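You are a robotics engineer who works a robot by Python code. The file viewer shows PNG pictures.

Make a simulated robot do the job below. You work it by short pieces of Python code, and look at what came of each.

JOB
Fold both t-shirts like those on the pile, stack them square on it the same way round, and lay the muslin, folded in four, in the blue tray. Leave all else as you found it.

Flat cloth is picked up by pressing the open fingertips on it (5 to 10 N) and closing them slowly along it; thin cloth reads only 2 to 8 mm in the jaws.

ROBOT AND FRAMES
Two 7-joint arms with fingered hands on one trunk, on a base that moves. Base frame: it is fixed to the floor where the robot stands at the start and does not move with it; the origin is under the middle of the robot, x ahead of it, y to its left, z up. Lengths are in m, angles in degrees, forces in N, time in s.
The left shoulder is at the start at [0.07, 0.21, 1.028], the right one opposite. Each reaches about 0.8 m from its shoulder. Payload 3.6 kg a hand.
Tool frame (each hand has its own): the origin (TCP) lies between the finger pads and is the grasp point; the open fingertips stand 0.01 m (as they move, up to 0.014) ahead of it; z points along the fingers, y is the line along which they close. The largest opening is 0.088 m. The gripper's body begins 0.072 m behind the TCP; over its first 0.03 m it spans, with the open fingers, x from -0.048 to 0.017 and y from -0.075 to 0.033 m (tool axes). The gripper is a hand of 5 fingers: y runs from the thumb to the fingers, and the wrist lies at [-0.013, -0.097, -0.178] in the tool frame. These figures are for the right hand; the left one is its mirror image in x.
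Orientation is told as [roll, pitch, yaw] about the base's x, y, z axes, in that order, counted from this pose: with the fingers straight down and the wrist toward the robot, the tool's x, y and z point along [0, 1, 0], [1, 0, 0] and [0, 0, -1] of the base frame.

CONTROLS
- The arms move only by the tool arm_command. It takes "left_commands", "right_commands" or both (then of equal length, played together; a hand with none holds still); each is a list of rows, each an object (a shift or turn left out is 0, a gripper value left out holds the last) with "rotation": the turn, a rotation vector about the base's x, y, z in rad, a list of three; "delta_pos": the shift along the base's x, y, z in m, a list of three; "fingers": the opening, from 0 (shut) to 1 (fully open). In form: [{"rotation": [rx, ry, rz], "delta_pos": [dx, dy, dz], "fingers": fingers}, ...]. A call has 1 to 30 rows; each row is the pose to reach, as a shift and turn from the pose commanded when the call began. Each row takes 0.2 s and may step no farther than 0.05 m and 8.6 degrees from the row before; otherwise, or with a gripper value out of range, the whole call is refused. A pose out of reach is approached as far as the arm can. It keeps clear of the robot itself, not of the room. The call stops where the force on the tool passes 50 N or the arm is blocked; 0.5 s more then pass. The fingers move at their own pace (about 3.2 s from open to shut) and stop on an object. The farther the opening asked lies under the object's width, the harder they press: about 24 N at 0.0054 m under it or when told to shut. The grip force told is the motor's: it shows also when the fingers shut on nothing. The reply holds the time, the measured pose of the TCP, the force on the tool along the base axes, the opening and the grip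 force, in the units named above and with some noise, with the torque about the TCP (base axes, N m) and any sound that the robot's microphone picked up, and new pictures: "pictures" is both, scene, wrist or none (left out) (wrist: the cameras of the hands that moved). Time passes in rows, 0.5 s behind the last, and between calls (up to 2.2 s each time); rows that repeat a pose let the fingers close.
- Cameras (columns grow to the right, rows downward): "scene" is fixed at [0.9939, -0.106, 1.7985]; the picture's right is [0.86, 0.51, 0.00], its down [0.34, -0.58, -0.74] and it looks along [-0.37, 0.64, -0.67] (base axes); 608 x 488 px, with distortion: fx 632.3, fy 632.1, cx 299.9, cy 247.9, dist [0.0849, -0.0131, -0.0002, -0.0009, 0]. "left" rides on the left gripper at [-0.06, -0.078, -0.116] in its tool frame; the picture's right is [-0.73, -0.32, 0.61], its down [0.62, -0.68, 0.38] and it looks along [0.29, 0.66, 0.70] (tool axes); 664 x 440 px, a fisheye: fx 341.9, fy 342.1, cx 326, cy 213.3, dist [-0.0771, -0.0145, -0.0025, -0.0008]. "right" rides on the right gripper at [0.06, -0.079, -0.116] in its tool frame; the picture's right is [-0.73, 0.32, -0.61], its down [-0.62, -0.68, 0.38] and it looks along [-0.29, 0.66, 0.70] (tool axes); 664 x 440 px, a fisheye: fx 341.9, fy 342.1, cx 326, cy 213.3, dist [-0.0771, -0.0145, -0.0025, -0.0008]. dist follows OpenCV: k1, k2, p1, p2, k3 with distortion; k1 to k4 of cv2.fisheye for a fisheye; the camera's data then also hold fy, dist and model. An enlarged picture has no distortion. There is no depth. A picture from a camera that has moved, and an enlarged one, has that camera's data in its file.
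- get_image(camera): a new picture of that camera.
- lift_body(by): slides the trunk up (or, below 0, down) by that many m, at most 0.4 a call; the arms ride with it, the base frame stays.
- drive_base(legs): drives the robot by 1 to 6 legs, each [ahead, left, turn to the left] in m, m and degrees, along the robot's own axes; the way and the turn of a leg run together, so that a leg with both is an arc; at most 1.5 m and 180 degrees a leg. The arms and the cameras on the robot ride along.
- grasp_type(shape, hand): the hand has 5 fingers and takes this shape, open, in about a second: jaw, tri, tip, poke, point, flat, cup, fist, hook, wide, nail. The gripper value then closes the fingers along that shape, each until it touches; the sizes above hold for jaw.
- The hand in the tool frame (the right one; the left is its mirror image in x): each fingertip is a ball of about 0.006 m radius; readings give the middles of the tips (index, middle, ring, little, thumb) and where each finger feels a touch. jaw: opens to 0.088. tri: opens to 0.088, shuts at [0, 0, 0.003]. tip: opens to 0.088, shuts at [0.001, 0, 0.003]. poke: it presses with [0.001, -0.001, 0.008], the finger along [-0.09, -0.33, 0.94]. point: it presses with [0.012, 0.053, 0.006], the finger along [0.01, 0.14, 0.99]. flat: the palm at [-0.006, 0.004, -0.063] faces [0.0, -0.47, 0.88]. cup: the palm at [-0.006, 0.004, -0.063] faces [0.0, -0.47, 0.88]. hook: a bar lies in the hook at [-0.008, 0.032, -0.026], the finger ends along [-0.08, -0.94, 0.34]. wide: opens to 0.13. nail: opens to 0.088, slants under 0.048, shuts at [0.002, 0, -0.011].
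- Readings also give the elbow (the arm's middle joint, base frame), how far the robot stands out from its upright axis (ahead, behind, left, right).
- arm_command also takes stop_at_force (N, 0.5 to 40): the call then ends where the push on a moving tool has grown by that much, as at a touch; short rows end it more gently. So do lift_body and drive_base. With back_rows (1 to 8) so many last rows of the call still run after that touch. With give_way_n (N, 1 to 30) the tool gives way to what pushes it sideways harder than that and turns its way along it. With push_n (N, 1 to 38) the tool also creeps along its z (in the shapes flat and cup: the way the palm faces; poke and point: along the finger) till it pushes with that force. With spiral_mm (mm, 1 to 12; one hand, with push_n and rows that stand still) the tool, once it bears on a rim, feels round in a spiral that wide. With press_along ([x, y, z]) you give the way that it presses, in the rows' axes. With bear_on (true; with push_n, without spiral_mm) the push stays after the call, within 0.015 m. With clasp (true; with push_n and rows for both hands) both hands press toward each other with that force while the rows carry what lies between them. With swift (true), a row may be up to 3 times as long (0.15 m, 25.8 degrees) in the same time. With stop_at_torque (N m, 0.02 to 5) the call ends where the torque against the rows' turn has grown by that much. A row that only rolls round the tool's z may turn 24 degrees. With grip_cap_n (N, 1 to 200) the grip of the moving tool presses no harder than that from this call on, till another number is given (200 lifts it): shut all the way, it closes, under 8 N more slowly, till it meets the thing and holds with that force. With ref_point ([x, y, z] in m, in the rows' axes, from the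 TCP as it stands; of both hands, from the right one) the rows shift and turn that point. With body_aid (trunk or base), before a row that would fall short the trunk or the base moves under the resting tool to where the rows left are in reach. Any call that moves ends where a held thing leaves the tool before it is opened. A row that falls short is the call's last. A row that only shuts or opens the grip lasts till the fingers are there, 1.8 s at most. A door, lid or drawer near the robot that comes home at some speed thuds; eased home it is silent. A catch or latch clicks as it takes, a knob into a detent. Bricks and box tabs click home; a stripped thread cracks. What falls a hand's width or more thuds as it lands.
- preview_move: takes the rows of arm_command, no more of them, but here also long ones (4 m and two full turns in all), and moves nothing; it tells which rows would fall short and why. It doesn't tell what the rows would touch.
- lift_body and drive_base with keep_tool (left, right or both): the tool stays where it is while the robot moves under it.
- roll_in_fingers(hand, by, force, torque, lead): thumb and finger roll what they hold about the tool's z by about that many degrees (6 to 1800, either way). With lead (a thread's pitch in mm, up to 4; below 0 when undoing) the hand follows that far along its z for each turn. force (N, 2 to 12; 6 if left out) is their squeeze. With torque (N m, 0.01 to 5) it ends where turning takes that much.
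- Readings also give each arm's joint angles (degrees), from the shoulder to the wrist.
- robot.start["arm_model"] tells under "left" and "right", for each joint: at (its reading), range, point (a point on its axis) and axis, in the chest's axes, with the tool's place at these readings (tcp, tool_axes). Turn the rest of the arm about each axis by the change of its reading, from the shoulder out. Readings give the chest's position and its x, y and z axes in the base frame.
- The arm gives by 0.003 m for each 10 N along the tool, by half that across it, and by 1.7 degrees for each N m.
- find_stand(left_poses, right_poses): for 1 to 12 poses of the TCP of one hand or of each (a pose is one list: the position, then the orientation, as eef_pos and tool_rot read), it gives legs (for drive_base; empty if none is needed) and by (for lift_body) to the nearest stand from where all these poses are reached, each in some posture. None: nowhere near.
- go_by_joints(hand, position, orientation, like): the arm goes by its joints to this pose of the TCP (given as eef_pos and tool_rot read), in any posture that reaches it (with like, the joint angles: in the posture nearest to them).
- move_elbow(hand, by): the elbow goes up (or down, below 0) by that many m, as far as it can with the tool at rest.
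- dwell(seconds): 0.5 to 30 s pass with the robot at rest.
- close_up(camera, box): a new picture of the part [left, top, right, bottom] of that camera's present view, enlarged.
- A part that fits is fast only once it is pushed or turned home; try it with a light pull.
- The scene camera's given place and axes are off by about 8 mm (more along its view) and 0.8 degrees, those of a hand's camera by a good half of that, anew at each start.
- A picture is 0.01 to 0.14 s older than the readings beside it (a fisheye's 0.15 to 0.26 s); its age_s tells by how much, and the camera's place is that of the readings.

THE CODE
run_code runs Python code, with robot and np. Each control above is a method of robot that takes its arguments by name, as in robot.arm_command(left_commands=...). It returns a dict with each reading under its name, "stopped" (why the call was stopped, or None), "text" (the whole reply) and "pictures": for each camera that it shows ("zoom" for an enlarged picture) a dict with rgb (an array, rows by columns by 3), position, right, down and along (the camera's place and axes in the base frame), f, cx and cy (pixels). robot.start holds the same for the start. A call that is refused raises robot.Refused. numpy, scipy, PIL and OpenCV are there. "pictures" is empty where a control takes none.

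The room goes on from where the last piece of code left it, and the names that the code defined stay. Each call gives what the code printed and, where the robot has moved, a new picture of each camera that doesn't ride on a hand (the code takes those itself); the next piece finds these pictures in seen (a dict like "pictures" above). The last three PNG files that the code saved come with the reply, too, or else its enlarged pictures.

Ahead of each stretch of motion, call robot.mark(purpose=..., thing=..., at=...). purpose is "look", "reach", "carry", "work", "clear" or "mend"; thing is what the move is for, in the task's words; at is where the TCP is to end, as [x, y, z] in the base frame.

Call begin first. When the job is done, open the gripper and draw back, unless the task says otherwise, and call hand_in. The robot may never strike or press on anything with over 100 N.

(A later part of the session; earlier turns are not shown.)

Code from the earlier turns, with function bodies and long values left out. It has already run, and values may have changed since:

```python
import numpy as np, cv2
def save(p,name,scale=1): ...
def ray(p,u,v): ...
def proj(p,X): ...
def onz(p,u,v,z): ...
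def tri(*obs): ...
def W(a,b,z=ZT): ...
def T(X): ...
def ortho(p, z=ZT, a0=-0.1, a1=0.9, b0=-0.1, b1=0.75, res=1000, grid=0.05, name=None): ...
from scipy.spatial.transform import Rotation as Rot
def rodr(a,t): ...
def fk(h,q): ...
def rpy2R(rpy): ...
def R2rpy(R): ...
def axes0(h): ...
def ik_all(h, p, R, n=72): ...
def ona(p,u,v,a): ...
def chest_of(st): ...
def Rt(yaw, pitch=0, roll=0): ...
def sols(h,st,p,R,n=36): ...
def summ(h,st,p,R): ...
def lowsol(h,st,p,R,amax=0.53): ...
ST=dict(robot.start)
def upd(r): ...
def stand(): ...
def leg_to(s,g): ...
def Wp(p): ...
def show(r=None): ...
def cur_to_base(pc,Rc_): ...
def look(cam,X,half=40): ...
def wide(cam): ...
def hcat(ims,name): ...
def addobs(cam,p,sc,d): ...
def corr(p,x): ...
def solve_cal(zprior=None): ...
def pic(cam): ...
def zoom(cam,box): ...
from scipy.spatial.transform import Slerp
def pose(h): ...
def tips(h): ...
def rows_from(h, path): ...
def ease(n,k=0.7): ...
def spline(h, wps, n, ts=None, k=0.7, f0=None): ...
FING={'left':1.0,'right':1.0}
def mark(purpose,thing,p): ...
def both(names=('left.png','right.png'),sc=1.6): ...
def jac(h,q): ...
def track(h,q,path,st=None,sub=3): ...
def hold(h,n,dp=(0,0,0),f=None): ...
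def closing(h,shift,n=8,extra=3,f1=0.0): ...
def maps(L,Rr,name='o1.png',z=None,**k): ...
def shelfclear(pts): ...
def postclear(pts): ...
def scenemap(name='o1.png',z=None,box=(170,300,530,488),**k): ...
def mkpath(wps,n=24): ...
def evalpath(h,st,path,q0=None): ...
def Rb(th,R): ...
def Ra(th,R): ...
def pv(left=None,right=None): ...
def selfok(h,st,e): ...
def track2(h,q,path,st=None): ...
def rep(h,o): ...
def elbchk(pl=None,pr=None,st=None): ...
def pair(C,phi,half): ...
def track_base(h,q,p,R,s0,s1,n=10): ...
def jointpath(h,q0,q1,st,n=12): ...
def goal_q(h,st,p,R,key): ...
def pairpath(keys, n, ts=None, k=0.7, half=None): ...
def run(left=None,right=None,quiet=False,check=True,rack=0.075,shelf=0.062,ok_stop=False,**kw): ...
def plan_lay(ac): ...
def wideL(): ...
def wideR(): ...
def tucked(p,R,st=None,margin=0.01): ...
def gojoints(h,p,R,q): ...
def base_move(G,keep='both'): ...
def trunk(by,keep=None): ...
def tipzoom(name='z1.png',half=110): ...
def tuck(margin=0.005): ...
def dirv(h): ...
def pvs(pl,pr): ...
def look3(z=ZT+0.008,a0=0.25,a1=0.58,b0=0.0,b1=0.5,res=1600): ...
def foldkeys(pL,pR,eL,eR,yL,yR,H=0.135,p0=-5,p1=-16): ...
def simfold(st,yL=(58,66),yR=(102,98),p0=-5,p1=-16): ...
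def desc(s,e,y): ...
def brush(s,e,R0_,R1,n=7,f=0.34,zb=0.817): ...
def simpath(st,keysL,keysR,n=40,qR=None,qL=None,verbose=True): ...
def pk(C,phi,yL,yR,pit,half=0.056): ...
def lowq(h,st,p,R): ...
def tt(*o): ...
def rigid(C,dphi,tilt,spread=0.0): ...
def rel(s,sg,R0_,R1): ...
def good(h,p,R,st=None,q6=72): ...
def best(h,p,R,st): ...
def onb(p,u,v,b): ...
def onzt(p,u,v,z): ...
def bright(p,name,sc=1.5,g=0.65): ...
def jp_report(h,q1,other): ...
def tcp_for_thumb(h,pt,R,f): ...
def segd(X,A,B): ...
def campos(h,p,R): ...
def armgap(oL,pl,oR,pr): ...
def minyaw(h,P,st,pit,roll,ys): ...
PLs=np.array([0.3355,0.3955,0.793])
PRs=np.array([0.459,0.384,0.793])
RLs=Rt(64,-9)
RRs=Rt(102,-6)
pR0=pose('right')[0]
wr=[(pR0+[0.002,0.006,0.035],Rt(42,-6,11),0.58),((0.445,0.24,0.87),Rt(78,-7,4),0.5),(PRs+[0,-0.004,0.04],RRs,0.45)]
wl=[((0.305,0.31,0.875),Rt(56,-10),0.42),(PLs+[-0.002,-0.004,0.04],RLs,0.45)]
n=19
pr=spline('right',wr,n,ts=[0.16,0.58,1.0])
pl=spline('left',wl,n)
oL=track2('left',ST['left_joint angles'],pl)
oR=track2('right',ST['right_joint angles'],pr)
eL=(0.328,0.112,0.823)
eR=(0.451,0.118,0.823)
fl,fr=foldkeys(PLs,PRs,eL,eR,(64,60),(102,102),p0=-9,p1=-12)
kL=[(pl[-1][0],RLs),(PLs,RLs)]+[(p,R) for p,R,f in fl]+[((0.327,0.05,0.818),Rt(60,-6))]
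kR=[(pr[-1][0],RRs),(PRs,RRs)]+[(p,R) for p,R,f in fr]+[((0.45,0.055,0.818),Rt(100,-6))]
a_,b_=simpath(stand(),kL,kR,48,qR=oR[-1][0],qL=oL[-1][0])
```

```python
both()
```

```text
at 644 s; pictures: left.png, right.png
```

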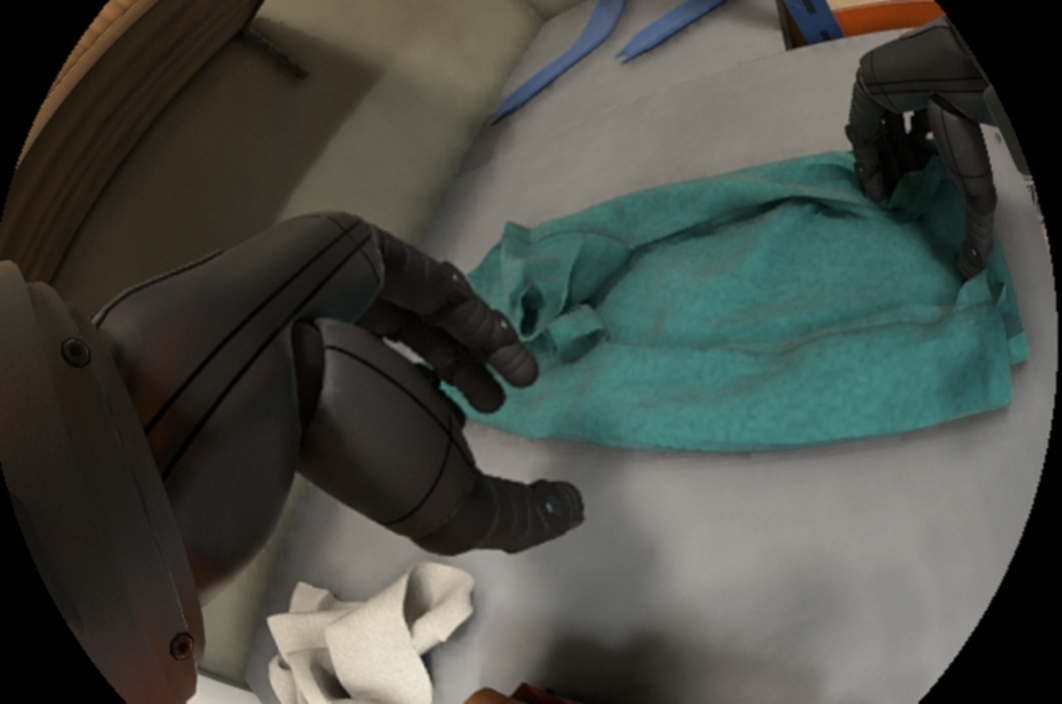

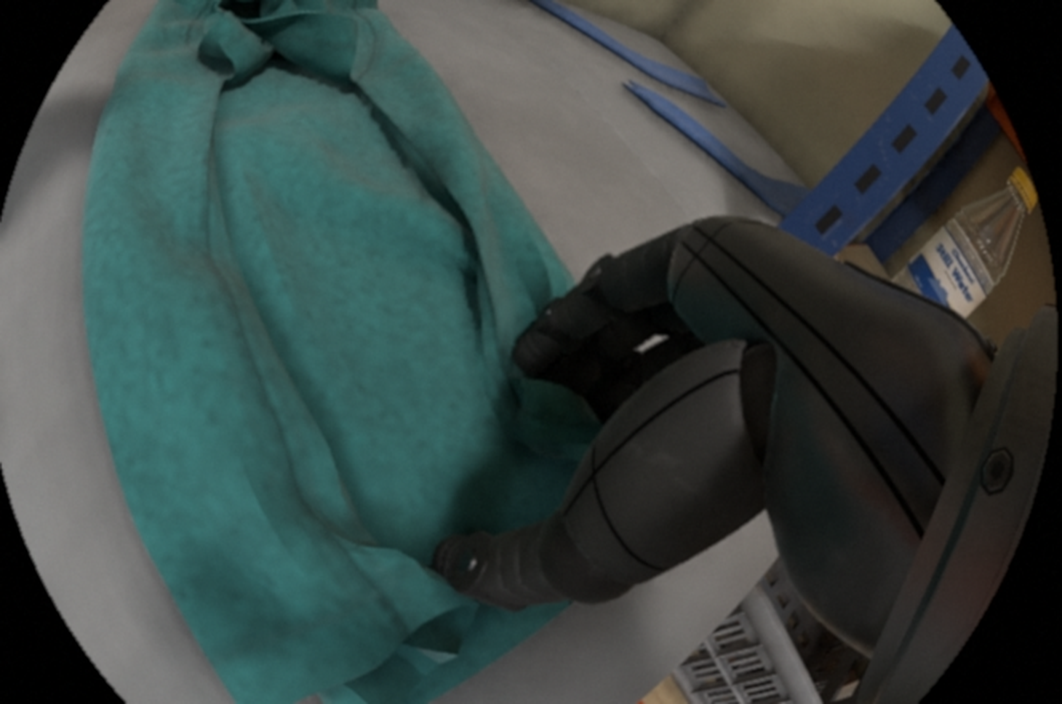

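```python
st=stand()
print(PLs,PRs)
eL=np.array([0.328,0.112,0.823]); eR=np.array([0.451,0.118,0.823])
for yl,yr in ((64,102),(52,90),(45,82),(38,75)):
  for dz in (0,0.06):
    kL,kR=foldkeys(PLs,PRs,eL,eR,(64,yl),(102,yr),H=0.135,p0=-8,p1=-16)
    keysL=[(PLs,Rt(64,-10))]+[(p,R) for p,R,_ in kL]; keysR=[(PRs,Rt(102,-8))]+[(p,R) for p,R,_ in kR]
    qR=tucked(PRs,Rt(102,-8),st)[1]; qL=lowq('left',st,PLs,Rt(64,-10))[1]
    pL_=mkpath(keysL,36); pR_=mkpath(keysR,36)
    oL=[];oR=[]
    for i in range(36):
        s=st[:3]+(st[3]+dz*np.clip((i-10)/4,0,1),)
        a=track2('left',qL,[pL_[i]],st=s)[0]; b=track2('right',qR,[pR_[i]],st=s)[0]; qL=a[0];qR=b[0]; oL.append(a);oR.append(b)
    print(yl,yr,dz); rep('left',oL); rep('right',oR); print('   gap',armgap(oL,pL_,oR,pR_))
```

```text
[0.3355 0.3955 0.793 ] [0.459 0.384 0.793]
64 102 0
  left shelf 0.111 rack 0.341 q6 -70 q4 35..114 flags [] end [ -4  10 -56 110 -29 -55  40] [ 0.01 -0.16  0.95]
  right shelf 0.123 rack 0.120 q6 -73 q4 66..130 flags [] end [-33   5   4 125  23 -42 -21] [ 0.48 -0.31  0.98]
   gap [0.141 0.136 0.123 0.073]
64 102 0.06
  left shelf 0.111 rack 0.341 q6 -59 q4 35..105 flags [] end [ -6   9 -55  98 -35 -45  47] [ 0.01 -0.17  1.01]
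  right shelf 0.123 rack 0.121 q6 -66 q4 66..121 flags [] end [-31   5   3 112  28 -31 -28] [ 0.48 -0.3   1.04]
   gap [0.141 0.136 0.123 0.073]
52 90 0
  left shelf 0.109 rack 0.350 q6 -68 q4 35..114 flags [] end [ -6  11 -50 111 -14 -48  20] [-0.   -0.17  0.95]
  right shelf 0.124 rack 0.131 q6 -71 q4 66..131 flags [] end [-34   1   0 126   3 -39  -2] [ 0.46 -0.32  0.98]
   gap [0.142 0.123 0.123 0.073]
52 90 0.06
  left shelf 0.109 rack 0.350 q6 -56 q4 35..105 flags [] end [ -7   9 -49  99 -17 -36  22] [ 0.01 -0.18  1.01]
  right shelf 0.124 rack 0.131 q6 -65 q4 66..122 flags [] end [-32   1   0 113   3 -28  -3] [ 0.46 -0.31  1.04]
   gap [0.142 0.123 0.123 0.073]
45 82 0
  left shelf 0.108 rack 0.355 q6 -67 q4 35..114 flags [] end [ -5  12 -48 111  -3 -46   9] [-0.01 -0.16  0.95]
  right shelf 0.125 rack 0.136 q6 -71 q4 66..132 flags [] end [-34   0  -3 126 -13 -40  13] [ 0.45 -0.32  0.98]
   gap [0.142 0.113 0.123 0.073]
45 82 0.06
  left shelf 0.108 rack 0.355 q6 -56 q4 35..105 flags [] end [ -6  11 -47  99  -4 -35   8] [-0.   -0.17  1.01]
  right shelf 0.125 rack 0.136 q6 -64 q4 66..122 flags [] end [-32  -1  -2 113 -15 -29  17] [ 0.45 -0.31  1.04]
   gap [0.142 0.113 0.123 0.073]
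38 75 0
  left shelf 0.107 rack 0.359 q6 -66 q4 35..114 flags [] end [ -2  15 -49 111   8 -45   1] [-0.02 -0.15  0.95]
  right shelf 0.125 rack 0.139 q6 -71 q4 66..132 flags [] end [-33  -1  -6 126 -25 -43  27] [ 0.44 -0.31  0.98]
   gap [0.142 0.104 0.122 0.073]
38 75 0.06
  left shelf 0.107 rack 0.359 q6 -55 q4 35..105 flags [] end [ -2  14 -50  99   8 -34   0] [-0.02 -0.15  1.01]
  right shelf 0.125 rack 0.138 q6 -64 q4 66..122 flags [] end [-32   1  -7 113 -32 -34  37] [ 0.45 -0.31  1.04]
   gap [0.142 0.104 0.122 0.073]
at 644 s; pictures: none, as the robot has not moved
```

```python
for a,b in zip(pl,pr): print(np.round(a[0],3),np.round(R2rpy(a[1])),a[2],'|',np.round(b[0],3),np.round(R2rpy(b[1])),b[2])
oR=track2('right',ST['right_joint angles'],pr); rep('right',oR); print([np.round(x[1][3],2).tolist() for x in oR])
show()
z=scenemap('o1.png',a0=0.2,a1=0.6,b0=0.15,b1=0.5,res=2200,box=(300,290,500,460))
```

```text
[0.27  0.194 0.89 ] [ -0. -10.  41.] 0.37178621441422194 | [0.408 0.078 0.8  ] [12. -5. 39.] 0.6146493657967633
[0.272 0.2   0.89 ] [ -0. -10.  42.] 0.3744412006893121 | [0.409 0.079 0.808] [12. -5. 39.] 0.6066963114156583
[0.274 0.209 0.89 ] [ -0. -10.  43.] 0.3778627503710506 | [0.409 0.081 0.818] [12. -6. 40.] 0.5964470039364339
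[0.277 0.218 0.889] [ -0. -10.  44.] 0.38194865500521774 | [0.41  0.083 0.827] [11. -6. 42.] 0.5842076104388394
[0.28  0.229 0.888] [ -0. -10.  45.] 0.3865967061375937 | [0.412 0.089 0.835] [10. -6. 45.] 0.5725975603829518
[0.284 0.242 0.887] [ -0. -10.  47.] 0.3917046953139587 | [0.416 0.104 0.844] [ 9. -7. 51.] 0.5609396066343143
[0.288 0.255 0.885] [ -0. -10.  49.] 0.39717041408009296 | [0.422 0.128 0.852] [ 8. -7. 56.] 0.5484652073396789
[0.292 0.269 0.883] [ -0. -10.  51.] 0.4028916539817766 | [0.429 0.158 0.86 ] [ 7. -7. 62.] 0.5354076326550448
[0.296 0.283 0.88 ] [ -0. -10.  52.] 0.40876620656479 | [0.436 0.191 0.866] [ 6. -7. 68.] 0.5220001527364116
[0.301 0.297 0.878] [ -0. -10.  54.] 0.41469186337491326 | [0.442 0.223 0.869] [ 5. -7. 74.] 0.5084760377397788
[0.305 0.311 0.875] [ -0. -10.  56.] 0.4205078738483249 | [0.446 0.249 0.87 ] [ 4. -7. 79.] 0.49691784863821603
[0.31  0.325 0.871] [ -0. -10.  58.] 0.4256377930982944 | [0.449 0.273 0.868] [ 3. -7. 83.] 0.4887568644603198
[0.315 0.339 0.865] [ -0. -10.  59.] 0.4305386006846115 | [0.452 0.295 0.865] [ 2. -7. 87.] 0.4809603649011726
[0.319 0.351 0.859] [-0. -9. 60.] 0.4351186519418153 | [0.454 0.316 0.86 ] [ 2. -7. 91.] 0.47367414380827416
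[0.323 0.362 0.852] [-0. -9. 61.] 0.43928630220444476 | [0.456 0.334 0.854] [ 1. -7. 94.] 0.4670439950291241
[0.326 0.372 0.846] [-0. -9. 62.] 0.4429499068070389 | [0.457 0.35  0.848] [ 1. -6. 97.] 0.461215712411222
[0.33  0.381 0.84 ] [-0. -9. 63.] 0.4460178210841368 | [0.458 0.363 0.842] [ 0. -6. 99.] 0.4563350898020675
[0.332 0.387 0.836] [-0. -9. 64.] 0.4483984003702775 | [0.459 0.373 0.837] [  0.  -6. 101.] 0.4525479210491603
[0.334 0.392 0.833] [ 0. -9. 64.] 0.45 | [0.459 0.38  0.833] [  0.  -6. 102.] 0.45
  right shelf 0.118 rack 0.080 q6 -75 q4 75..130 flags [] end [ 28  23 -28  75  27 -49   6] [ 0.56 -0.01  1.01]
[[0.45, -0.3, 0.98], [0.45, -0.3, 0.98], [0.46, -0.3, 0.98], [0.46, -0.3, 0.98], [0.47, -0.3, 0.97], [0.48, -0.28, 0.97], [0.5, -0.26, 0.96], [0.52, -0.23, 0.96], [0.53, -0.19, 0.96], [0.55, -0.16, 0.96], [0.56, -0.13, 0.97], [0.57, -0.11, 0.97], [0.57, -0.09, 0.98], [0.57, -0.07, 0.99], [0.57, -0.06, 0.99], [0.57, -0.04, 1.0], [0.57, -0.03, 1.0], [0.57, -0.02, 1.01], [0.56, -0.01, 1.01]]
left [0.2687 0.1898 0.8902] [ -0.3 -10.2  40.1] F [-0.3  0.5 -1. ] w 0.0309 g 0.1 elb [-0.11  0.08  1.14] q [  65   35 -103  115   17  -44   61]
right [0.4084 0.0782 0.795 ] [12.2 -5.1 38. ] F [1.  1.1 5.1] w 0.0559 g 0.0 elb [ 0.45 -0.31  0.98] q [-31   3 -23 121 -47 -69  81]
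stand [ 0.242 -0.232 88.3    1.255] out [0.48, 0.27, 0.43, 0.28]
at 644 s; pictures: o1.png
```

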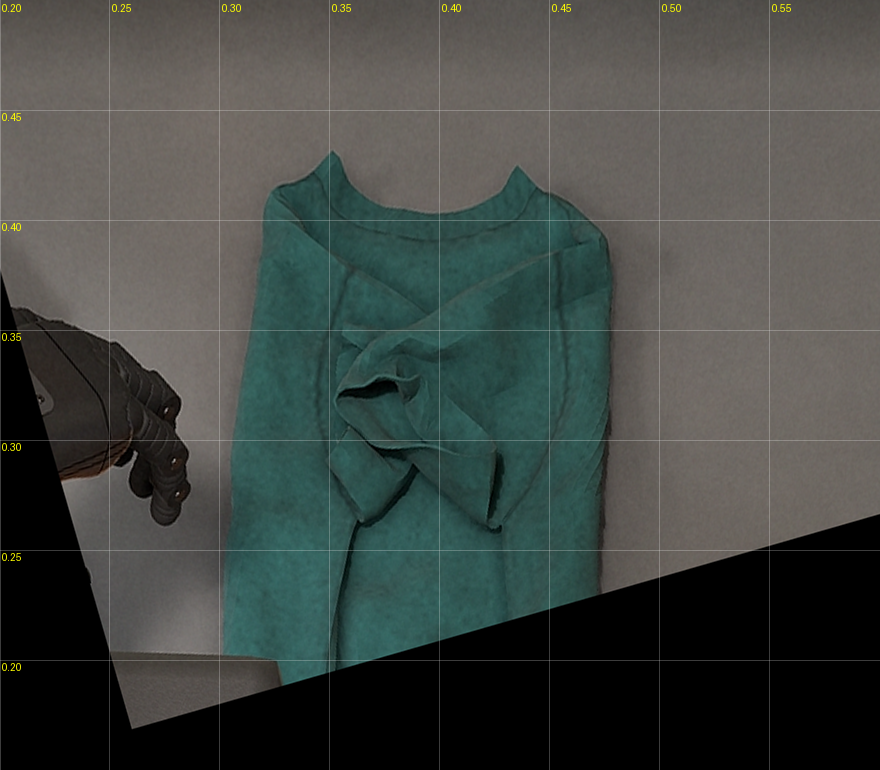

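```python
pR0,RR0=pose('right')
pr2=spline('right',[(pR0+np.array([0.001,0.002,0.03]),Rt(40,-6,11),0.58),(np.array([0.43,0.17,0.885]),Rt(58,-7,6),0.45)],19,ts=[0.35,1.0])
o=track2('right',ST['right_joint angles'],pr2); rep('right',o)
PRa=np.array([0.459,0.380,0.838]); q=tucked(PRa,RRs)[1]
jp=jointpath('right',o[-1][0],q,stand())
print([np.round(x[1][-1],3).tolist() for x in jp]); print(min(postclear(x[1]) for x in jp),min(shelfclear(x[1]) for x in jp), np.round(q))
```

```text
right shelf 0.260 rack 0.149 q6 -81 q4 121..131 flags [(16, 'X'), (17, 'X'), (18, 'X')] end [-13   6 -18 129 -27 -81  47] [ 0.48 -0.21  0.95]
right joint path tcp [[0.43, 0.17, 0.89], [0.45, 0.21, 0.87], [0.47, 0.25, 0.86], [0.48, 0.29, 0.85], [0.48, 0.33, 0.84], [0.47, 0.36, 0.84]]
  right shelf 0.114 rack 0.145 q6 -81 q4 76..129 flags [] end [ 26 -11  21  76   5 -61 -36] [ 0.41 -0.01  1.  ]
[[0.41, 0.089, 1.008], [0.421, 0.114, 1.001], [0.433, 0.138, 0.995], [0.445, 0.162, 0.99], [0.456, 0.183, 0.985], [0.467, 0.204, 0.981], [0.476, 0.224, 0.978], [0.484, 0.242, 0.974], [0.489, 0.259, 0.971], [0.492, 0.276, 0.968], [0.491, 0.291, 0.966], [0.488, 0.307, 0.964]]
0.14536307266111886 0.11392060419498314 [ 26. -11.  21.  76.   5. -61. -36.]
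at 644 s; pictures: none, as the robot has not moved
```

```python
pr2=spline('right',[(pR0+np.array([0.001,0.003,0.028]),Rt(40,-6,11),0.58),(np.array([0.424,0.135,0.858]),Rt(56,-9,8),0.45)],19,ts=[0.35,1.0])
o=track2('right',ST['right_joint angles'],pr2); rep('right',o)
PRa=np.array([0.459,0.380,0.848]); q=tucked(PRa,RRs)[1]
jp=jointpath('right',o[-1][0],q,stand())
print(np.round([x[4] for x in jp],3))
```

```text
right shelf 0.309 rack 0.140 q6 -74 q4 121..130 flags [] end [-21  10 -22 129 -33 -74  59] [ 0.5  -0.25  0.96]
right joint path tcp [[0.42, 0.14, 0.86], [0.45, 0.18, 0.84], [0.48, 0.23, 0.83], [0.49, 0.27, 0.83], [0.49, 0.32, 0.83], [0.47, 0.36, 0.84]]
  right shelf 0.106 rack 0.140 q6 -74 q4 77..129 flags [] end [ 26 -10  19  77   5 -62 -34] [ 0.41 -0.01  0.99]
[[0.424 0.135 0.858]
 [0.438 0.16  0.849]
 [0.452 0.184 0.842]
 [0.464 0.208 0.836]
 [0.475 0.231 0.833]
 [0.483 0.253 0.83 ]
 [0.489 0.274 0.829]
 [0.491 0.295 0.83 ]
 [0.489 0.316 0.831]
 [0.483 0.338 0.835]
 [0.473 0.359 0.84 ]
 [0.459 0.38  0.848]]
at 644 s; pictures: none, as the robot has not moved
```

```python
mark('reach','teal t-shirt',PRs)
r=run(left=pl,right=pr2,quiet=True)
gojoints('right',PRa,RRs,q)
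L_,R_=both()
```

```text
right joint path tcp [[0.43, 0.14, 0.86], [0.45, 0.18, 0.84], [0.48, 0.23, 0.83], [0.49, 0.27, 0.83], [0.49, 0.32, 0.83], [0.47, 0.36, 0.84]]
  right shelf 0.105 rack 0.139 q6 -74 q4 77..129 flags [] end [ 26 -10  19  77   5 -62 -34] [ 0.41 -0.01  1.  ]
stopped: None t 651.1
left [0.3351 0.3921 0.8326] [ 0.2 -9.  64.2] F [-0.7  0.3 -0.2] w 0.0377 g 0.0 elb [0.06 0.11 1.11] q [ 64   1 -98  51  31 -33  60]
right [0.4589 0.3802 0.8474] [  0.   -5.6 102. ] F [ 0.9 -1.   1.3] w 0.0406 g 0.1 elb [ 0.46 -0.02  0.99] q [ 24   0   6  78  12 -61 -22]
stand [ 0.242 -0.232 88.3    1.254] out [0.68, 0.27, 0.27, 0.29]
at 651 s; pictures: scene, left.png, right.png
```

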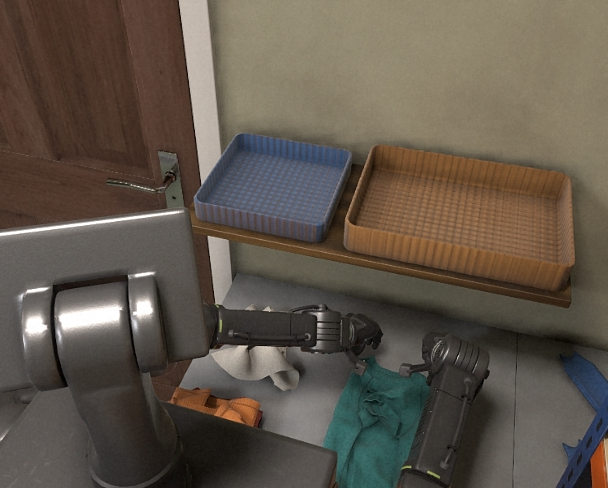

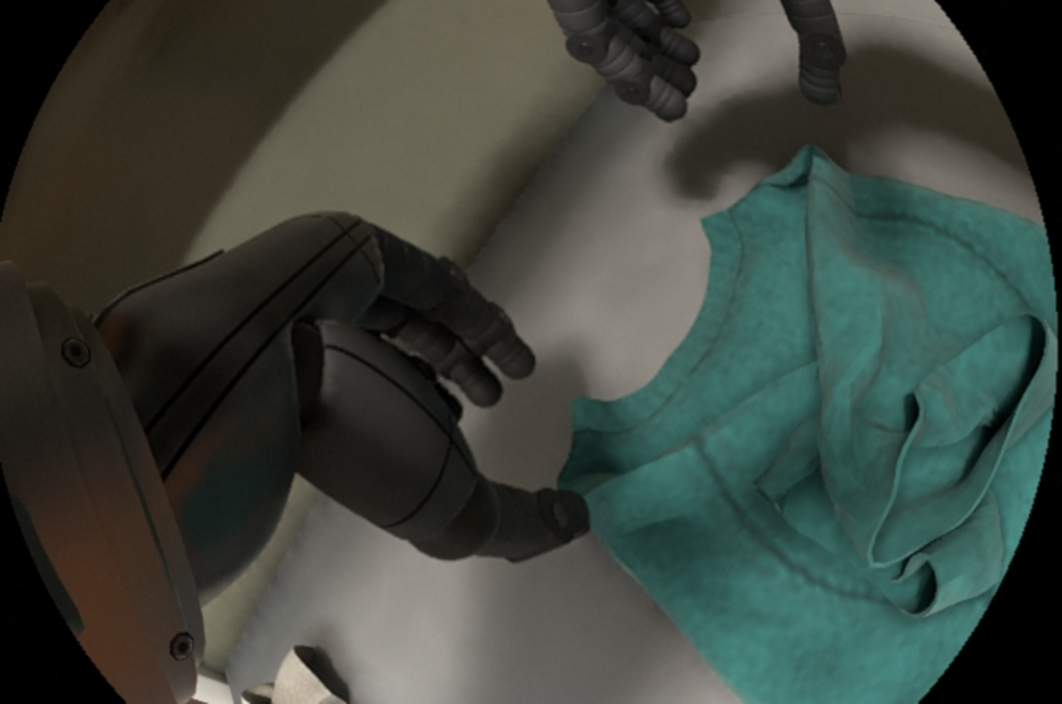

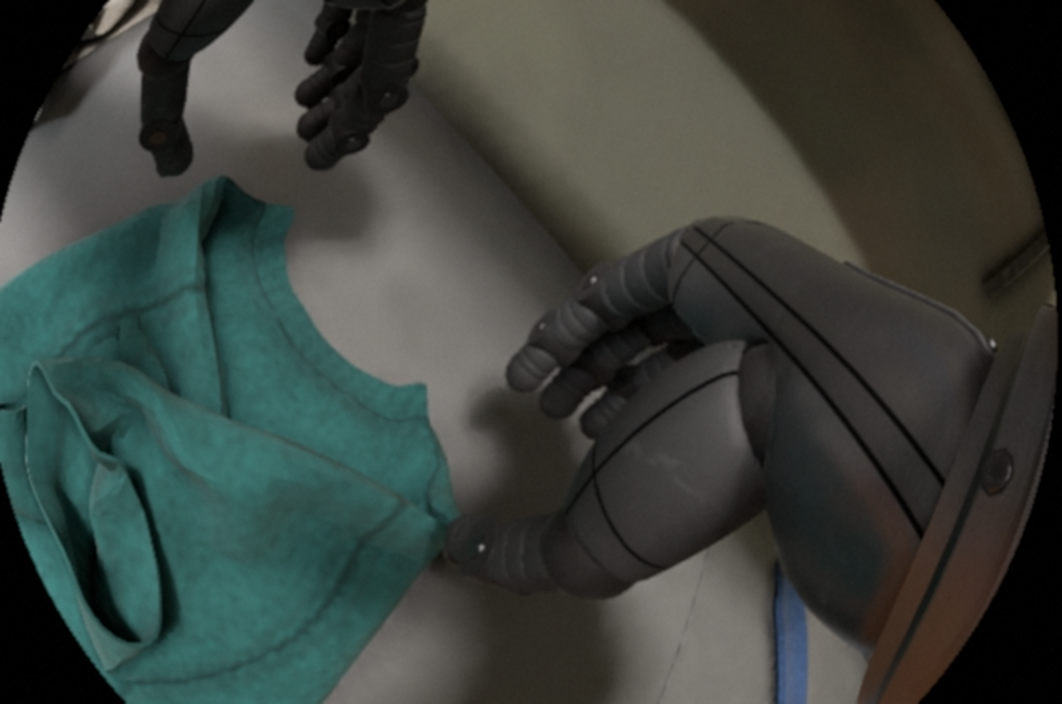

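```python
for n,l,r_ in (('Lsh',(558,482),(222,177)),('Rsh',(810,146),(455,520)),('Lcol',(575,398),(293,209)),('Rcol',(702,218),(425,384))):
    print(n,tt((L_,l[0]/1.6,l[1]/1.6),(R_,r_[0]/1.6,r_[1]/1.6)),onzt(L_,l[0]/1.6,l[1]/1.6,0.788),onzt(R_,r_[0]/1.6,r_[1]/1.6,0.788))
def tipsat(h,p,R,f):
    g=0.0065+0.0435*f; s=1 if h=='right' else -1
    return np.array([p+R@np.array(v) for v in ([s*0.005,g,0.002],[-s*0.009,g,0.003],[-s*0.023,g,0],[0,-g,0.001])])
print(np.round(tipsat('left',PLs,RLs,0.45),3)); print(np.round(tipsat('right',PRs,RRs,0.45),3))
ortho(L_,0.788,0.28,0.52,0.30,0.46,3500,0.02,name='o1.png'); ortho(R_,0.788,0.28,0.52,0.30,0.46,3500,0.02,name='o2.png')
```

```text
Lsh (array([0.324, 0.4  , 0.803]), [0.0003, 0.0003]) [0.322 0.414 0.788] [0.315 0.411 0.788]
Rsh (array([0.469, 0.374, 0.81 ]), [0.0009, 0.0009]) [0.49  0.389 0.788] [0.477 0.389 0.788]
Lcol (array([0.351, 0.418, 0.802]), [0.0004, 0.0004]) [0.352 0.432 0.788] [0.344 0.43  0.788]
Rcol (array([0.434, 0.412, 0.8  ]), [0.0002, 0.0002]) [0.442 0.425 0.788] [0.435 0.423 0.788]
[[0.351 0.417 0.795]
 [0.339 0.423 0.794]
 [0.326 0.429 0.797]
 [0.324 0.372 0.788]]
[[0.449 0.409 0.794]
 [0.462 0.412 0.793]
 [0.476 0.414 0.796]
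 [0.464 0.359 0.789]]
at 651 s; pictures: o1.png, o2.png
```

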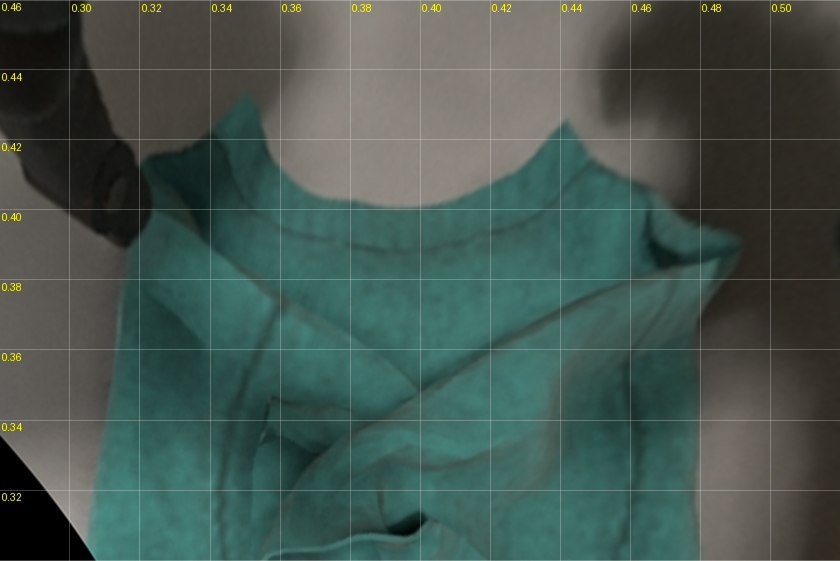

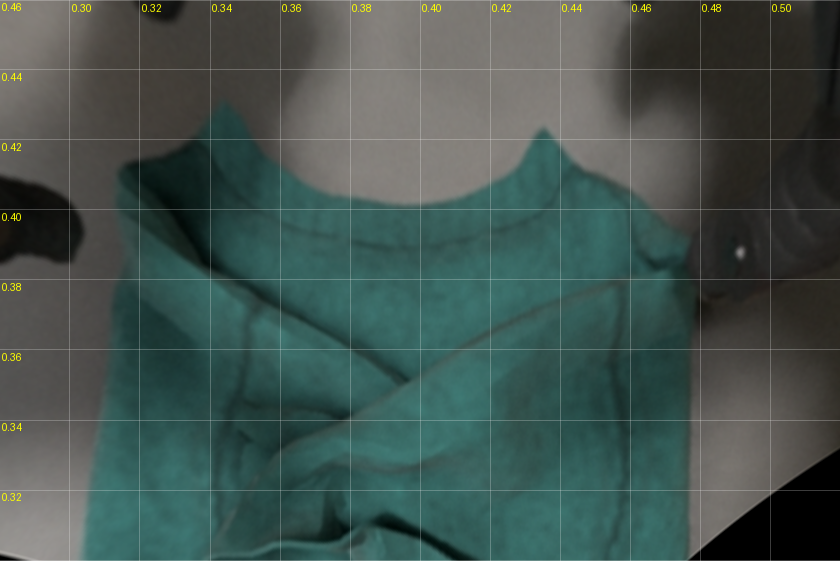

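```python
st=stand()
PLs=np.array([0.337,0.398,0.794]); PRs=np.array([0.456,0.381,0.794])
for dz in (0,-0.02,-0.03):
    s=st[:3]+(st[3]+dz,)
    for pit in (-9,-5,-2,1):
        o=track2('left',ST['left_joint angles'],mkpath([pose('left'),(PLs,Rt(64,pit))],8),st=s)
        print(dz,pit,np.round(o[-1][0]).astype(int),round(o[-1][2],4),o[-1][3])
for pit in (-5,-2,1):
    o=track2('right',ST['right_joint angles'],mkpath([pose('right'),(PRs,Rt(102,pit))],8)); rep('right',o)
print(tips('left'),tips('right'))
```

```text
0 -9 [ 59  -7 -99  32  36 -23  53] 0.0 
0 -5 [ 60 -10 -99  25  52 -24  38] 0.0001 
0 -2 [ 59 -18 -93   9  67 -24  16] 0.0025 X
0 1 [ 60 -17 -93  12  67 -28  16] 0.0064 X
-0.02 -9 [ 62  -3 -99  41  34 -28  56] 0.0 
-0.02 -5 [ 63  -6 -99  36  46 -29  45] 0.0 
-0.02 -2 [ 63  -8 -98  31  55 -30  36] 0.0 
-0.02 1 [ 63 -13 -95  22  63 -32  25] 0.0 
-0.03 -9 [ 63  -2 -98  44  34 -29  57] 0.0 
-0.03 -5 [ 64  -4 -99  40  45 -31  47] 0.0 
-0.03 -2 [ 64  -6 -98  35  53 -32  39] 0.0 
-0.03 1 [ 64 -10 -96  28  60 -34  30] 0.0 
  right shelf 0.104 rack 0.138 q6 -61 q4 66..77 flags [] end [ 25  -1   6  66  13 -51 -24] [ 0.46 -0.02  0.99]
  right shelf 0.104 rack 0.138 q6 -61 q4 65..77 flags [] end [ 26  -1   5  65  11 -54 -23] [ 0.46 -0.01  0.99]
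  right shelf 0.104 rack 0.138 q6 -61 q4 62..77 flags [] end [ 28  -1   5  62   9 -57 -22] [0.46 0.   1.  ]
[[0.35141581 0.41233184 0.83193154]
 [0.33911062 0.41880857 0.8327647 ]
 [0.32428382 0.42556014 0.83640784]
 [0.31361202 0.43119658 0.84775699]
 [0.32413681 0.36898209 0.82601588]] [[0.44936071 0.40439696 0.84710173]
 [0.46214767 0.40724659 0.84681292]
 [0.47610763 0.4108303  0.84988642]
 [0.4870386  0.41375413 0.8602934 ]
 [0.464337   0.353178   0.84258746]]
at 651 s; pictures: none, as the robot has not moved
```

```python
mark('reach','teal t-shirt',PRs)
trunk(-0.022)
RLs=Rt(64,-1.5); RRs=Rt(102,0)
a=spline('left',[(np.array([0.337,0.398,0.809]),RLs,0.46),(np.array([0.337,0.398,0.798]),RLs,0.46)],7,ts=[0.55,1])
b=spline('right',[(np.array([0.456,0.381,0.811]),RRs,0.46),(np.array([0.456,0.381,0.798]),RRs,0.46)],7,ts=[0.55,1])
r=run(left=a,right=b,quiet=True)
r=run(left=hold('left',5,(0,0,-0.004)),right=hold('right',5,(0,0,-0.004)),push_n=4,press_along=[0,0,-1],check=False)
print(np.round(tips('left'),3),np.round(tips('right'),3))
print([l for l in r['text'].split('\n') if 'touch' in l])
L_,R_=both()
```

```text
stopped: None t 656.1
left [0.3367 0.397  0.7935] [-0.1 -1.3 63.7] F [0.4 0.4 4.5] w 0.0398 g 0.1 elb [0.11 0.1  1.09] q [ 62  -9 -95  30  54 -32  34]
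right [0.4562 0.3811 0.7935] [-1.00e-01 -0.00e+00  1.02e+02] F [ 0.1 -0.1  5.6] w 0.0405 g 0.1 elb [ 0.49 -0.01  0.98] q [ 28   8  -8  68  17 -58 -11]
stand [ 0.242 -0.232 88.3    1.233] out [0.69, 0.27, 0.27, 0.3]
[[0.353 0.417 0.789]
 [0.341 0.424 0.791]
 [0.326 0.431 0.794]
 [0.316 0.438 0.805]
 [0.325 0.374 0.792]] [[0.447 0.405 0.791]
 [0.459 0.408 0.79 ]
 [0.473 0.412 0.793]
 [0.484 0.416 0.804]
 [0.461 0.355 0.791]]
[]
at 657 s; pictures: scene, left.png, right.png
```

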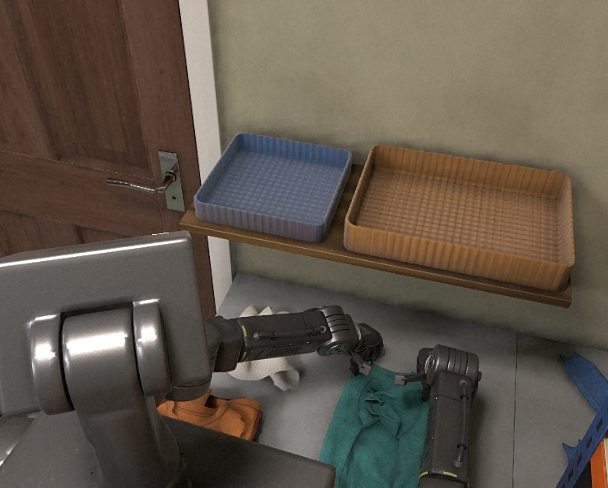

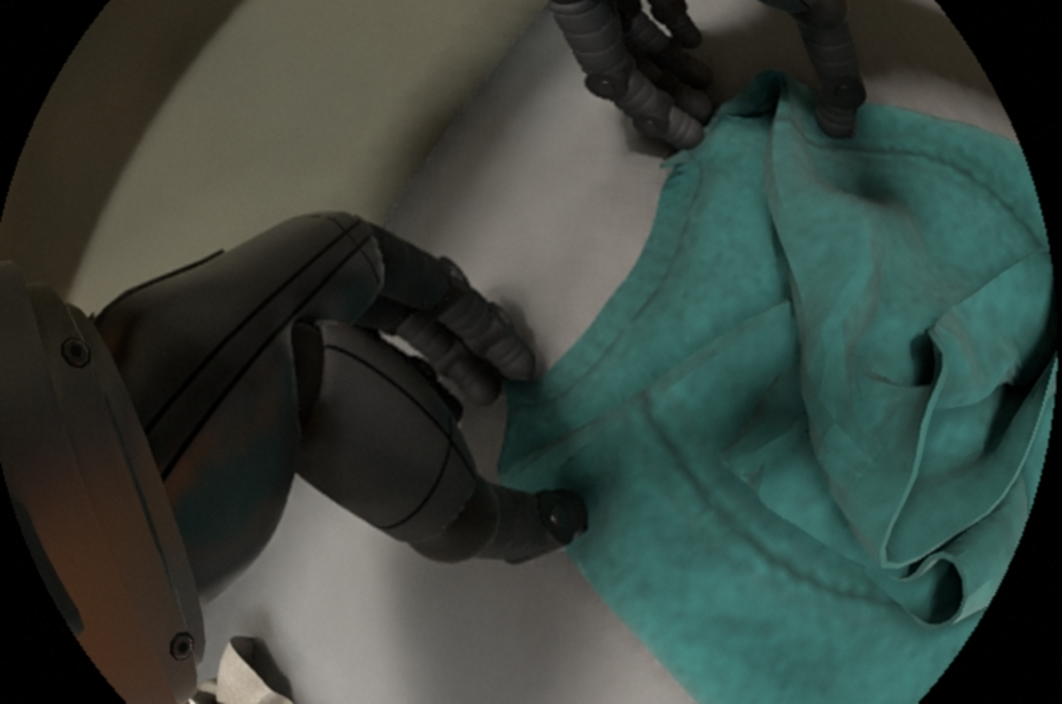

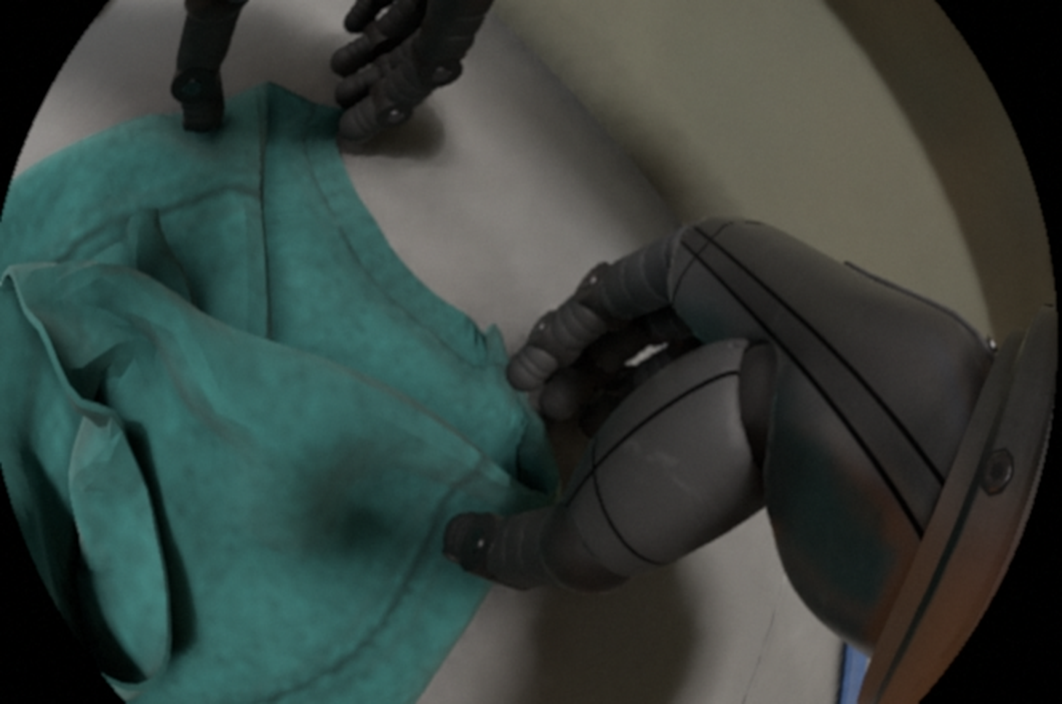

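```python
def closep(h,R1,shift=(0,0,0),n=9,extra=3):
    p,R=pose(h); f0=FING[h]; S=Slerp([0,1],Rot.from_matrix([R,R1])); out=[]
    for i in range(1,n+1):
        t=i/n; out.append((p+np.array(shift)*t,S(t).as_matrix(),f0*(1-t)))
    return out+[out[-1]]*extra
mark('work','teal t-shirt',PRs)
r=run(left=closep('left',Rt(64,-5),-0.006*dirv('left')),right=closep('right',Rt(102,-4),-0.006*dirv('right')),push_n=4,press_along=[0,0,-1],check=False)
L_,R_=both()
```

```text
stopped: None t 660.1
left [0.3336 0.3921 0.7908] [ 0.1 -5.1 64. ] F [0.2 0.1 4.8] w 0.0058 g 23.9 elb [0.09 0.11 1.09] q [ 62  -4 -97  40  41 -31  48]
right [0.4575 0.3748 0.7914] [  0.   -4.  101.9] F [1.  0.2 2.3] w 0.006 g 24.1 elb [ 0.5  -0.02  0.97] q [ 24   8  -7  72  18 -54 -12]
stand [ 0.242 -0.232 88.3    1.233] out [0.67, 0.27, 0.27, 0.31]
at 661 s; pictures: scene, left.png, right.png
```

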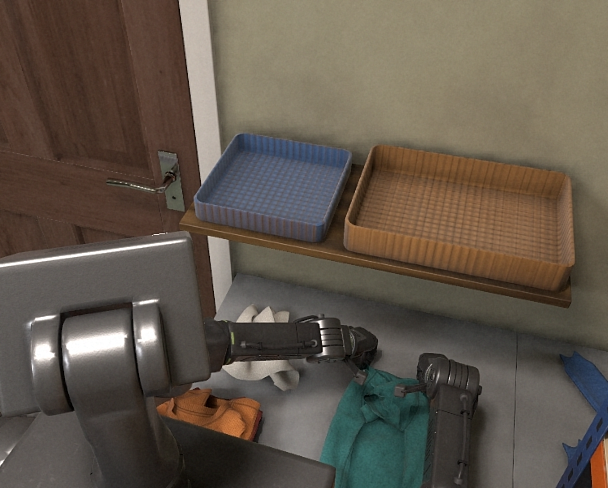

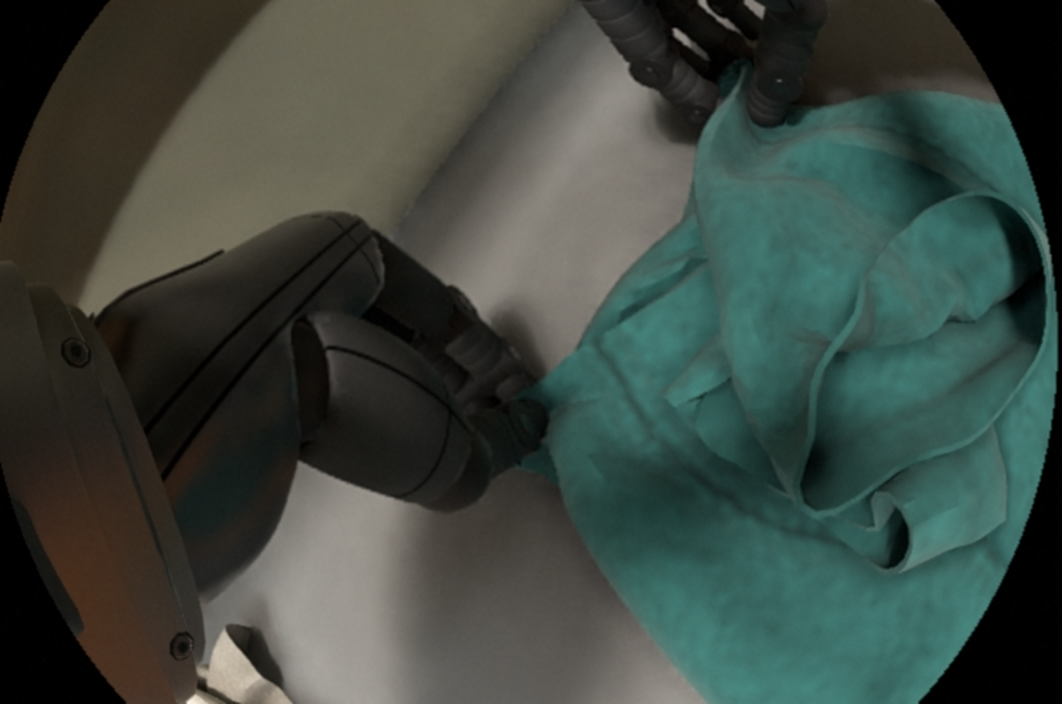

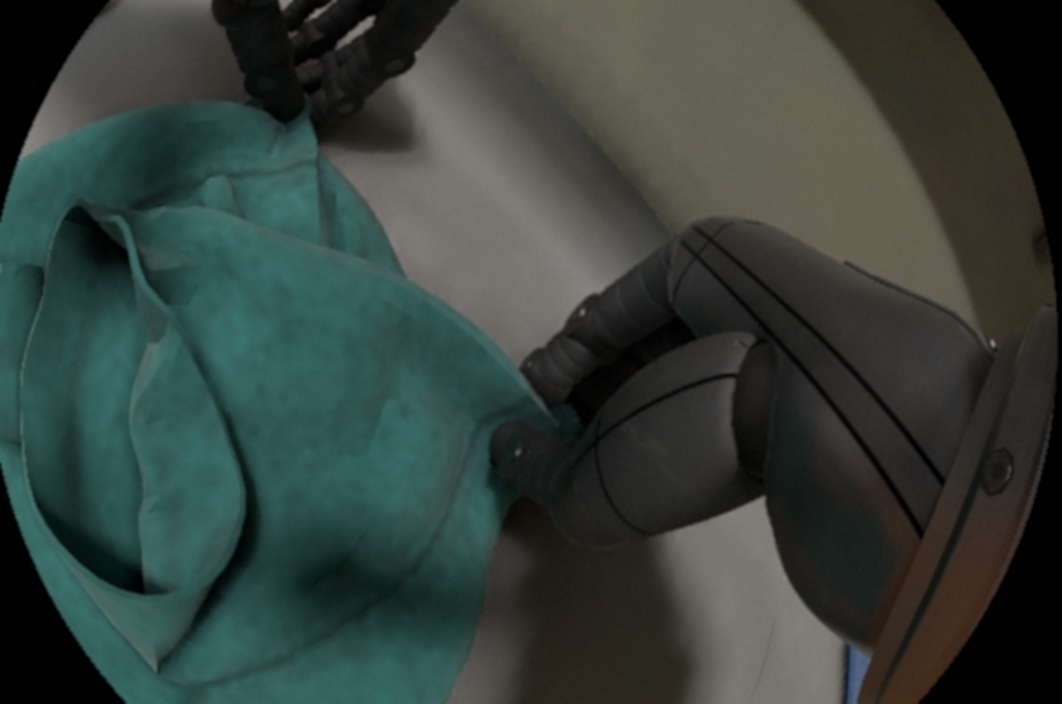

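```python
pL0,RL0=pose('left'); pR0,RR0=pose('right')
mark('work','teal t-shirt',np.array([0.456,0.335,0.835]))
a=spline('left',[(pL0+np.array([-0.001,-0.012,0.02]),Rt(63,-8),None),(np.array([0.331,0.347,0.836]),Rt(61,-12),None)],7)
b=spline('right',[(pR0+np.array([0.0,-0.009,0.02]),Rt(101,-7),None),(np.array([0.458,0.336,0.836]),Rt(99,-12),None)],7)
r=run(left=a,right=b)
L_,R_=both()
```

```text
stopped: None t 663.3
left [0.3314 0.3471 0.8331] [  0.1 -11.8  61.4] F [-0.1  1.4 -0.8] w 0.0048 g 24.0 elb [0.01 0.1  1.08] q [ 59  11 -90  73  18 -43  63]
right [0.4581 0.3365 0.8348] [  0.  -11.7  99.1] F [ 0.3 -0.6 -0.1] w 0.0049 g 24.1 elb [ 0.52 -0.08  0.95] q [ 12  14  -9  94  17 -55  -1]
stand [ 0.242 -0.232 88.3    1.234] out [0.62, 0.27, 0.3, 0.34]
at 663 s; pictures: scene, left.png, right.png
```

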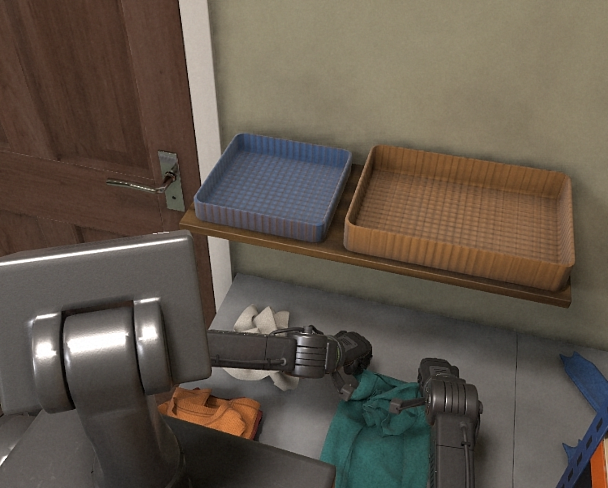

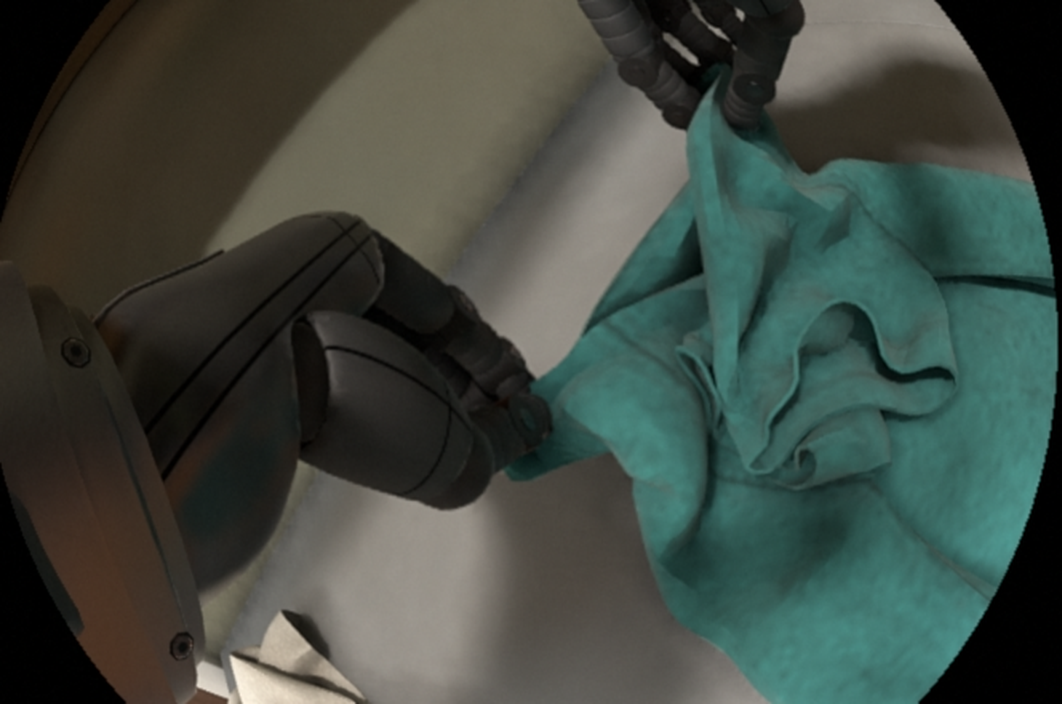

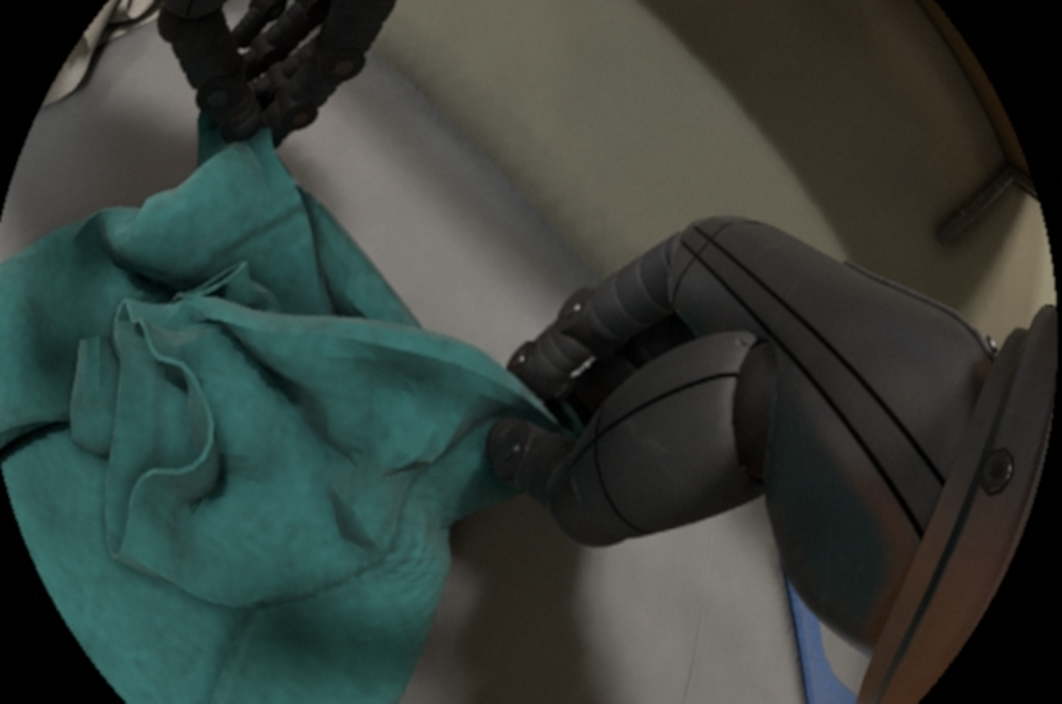

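```python
mark('work','teal t-shirt',np.array([0.455,0.25,0.925]))
trunk(0.05); tuck()
a=spline('left',[(np.array([0.329,0.30,0.913]),Rt(57,-15),None),(np.array([0.327,0.245,0.925]),Rt(52,-16),None)],8)
b=spline('right',[(np.array([0.458,0.295,0.913]),Rt(94,-15),None),(np.array([0.457,0.245,0.925]),Rt(88,-16),None)],8)
r=run(left=a,right=b)
L_,R_=both()
```

```text
tuck: now [ 0.527 -0.079  0.997] lowest [ 0.466 -0.077  0.989] innermost [ 0.445 -0.075  0.99 ]
stopped: None t 665.3
left [0.3312 0.3465 0.8828] [  0.1 -11.8  61.4] F [-0.3  0.6 -1.4] w 0.0048 g 24.2 elb [0.01 0.11 1.13] q [ 59  11 -91  73  18 -43  64]
right [0.4577 0.3364 0.8849] [  0.  -11.7  99.2] F [ 1.1 -0.8  0.1] w 0.0049 g 23.7 elb [ 0.51 -0.08  1.  ] q [ 12  12  -6  94  16 -56  -4]
stand [ 0.242 -0.232 88.3    1.283] out [0.62, 0.27, 0.3, 0.33]
stopped: None t 667.6
left [0.3273 0.2451 0.9253] [ -0.1 -16.3  51.8] F [-0.1  0.9 -1.9] w 0.0048 g 23.8 elb [-0.06  0.09  1.12] q [ 56  23 -92 104   8 -52  66]
right [0.4568 0.2451 0.9253] [ -0.  -16.1  87.8] F [ 0.4 -0.2 -0.5] w 0.0048 g 24.3 elb [ 0.52 -0.17  0.98] q [ -6  12  -7 121   0 -61  15]
stand [ 0.242 -0.232 88.3    1.283] out [0.52, 0.27, 0.36, 0.33]
at 668 s; pictures: scene, left.png, right.png
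```

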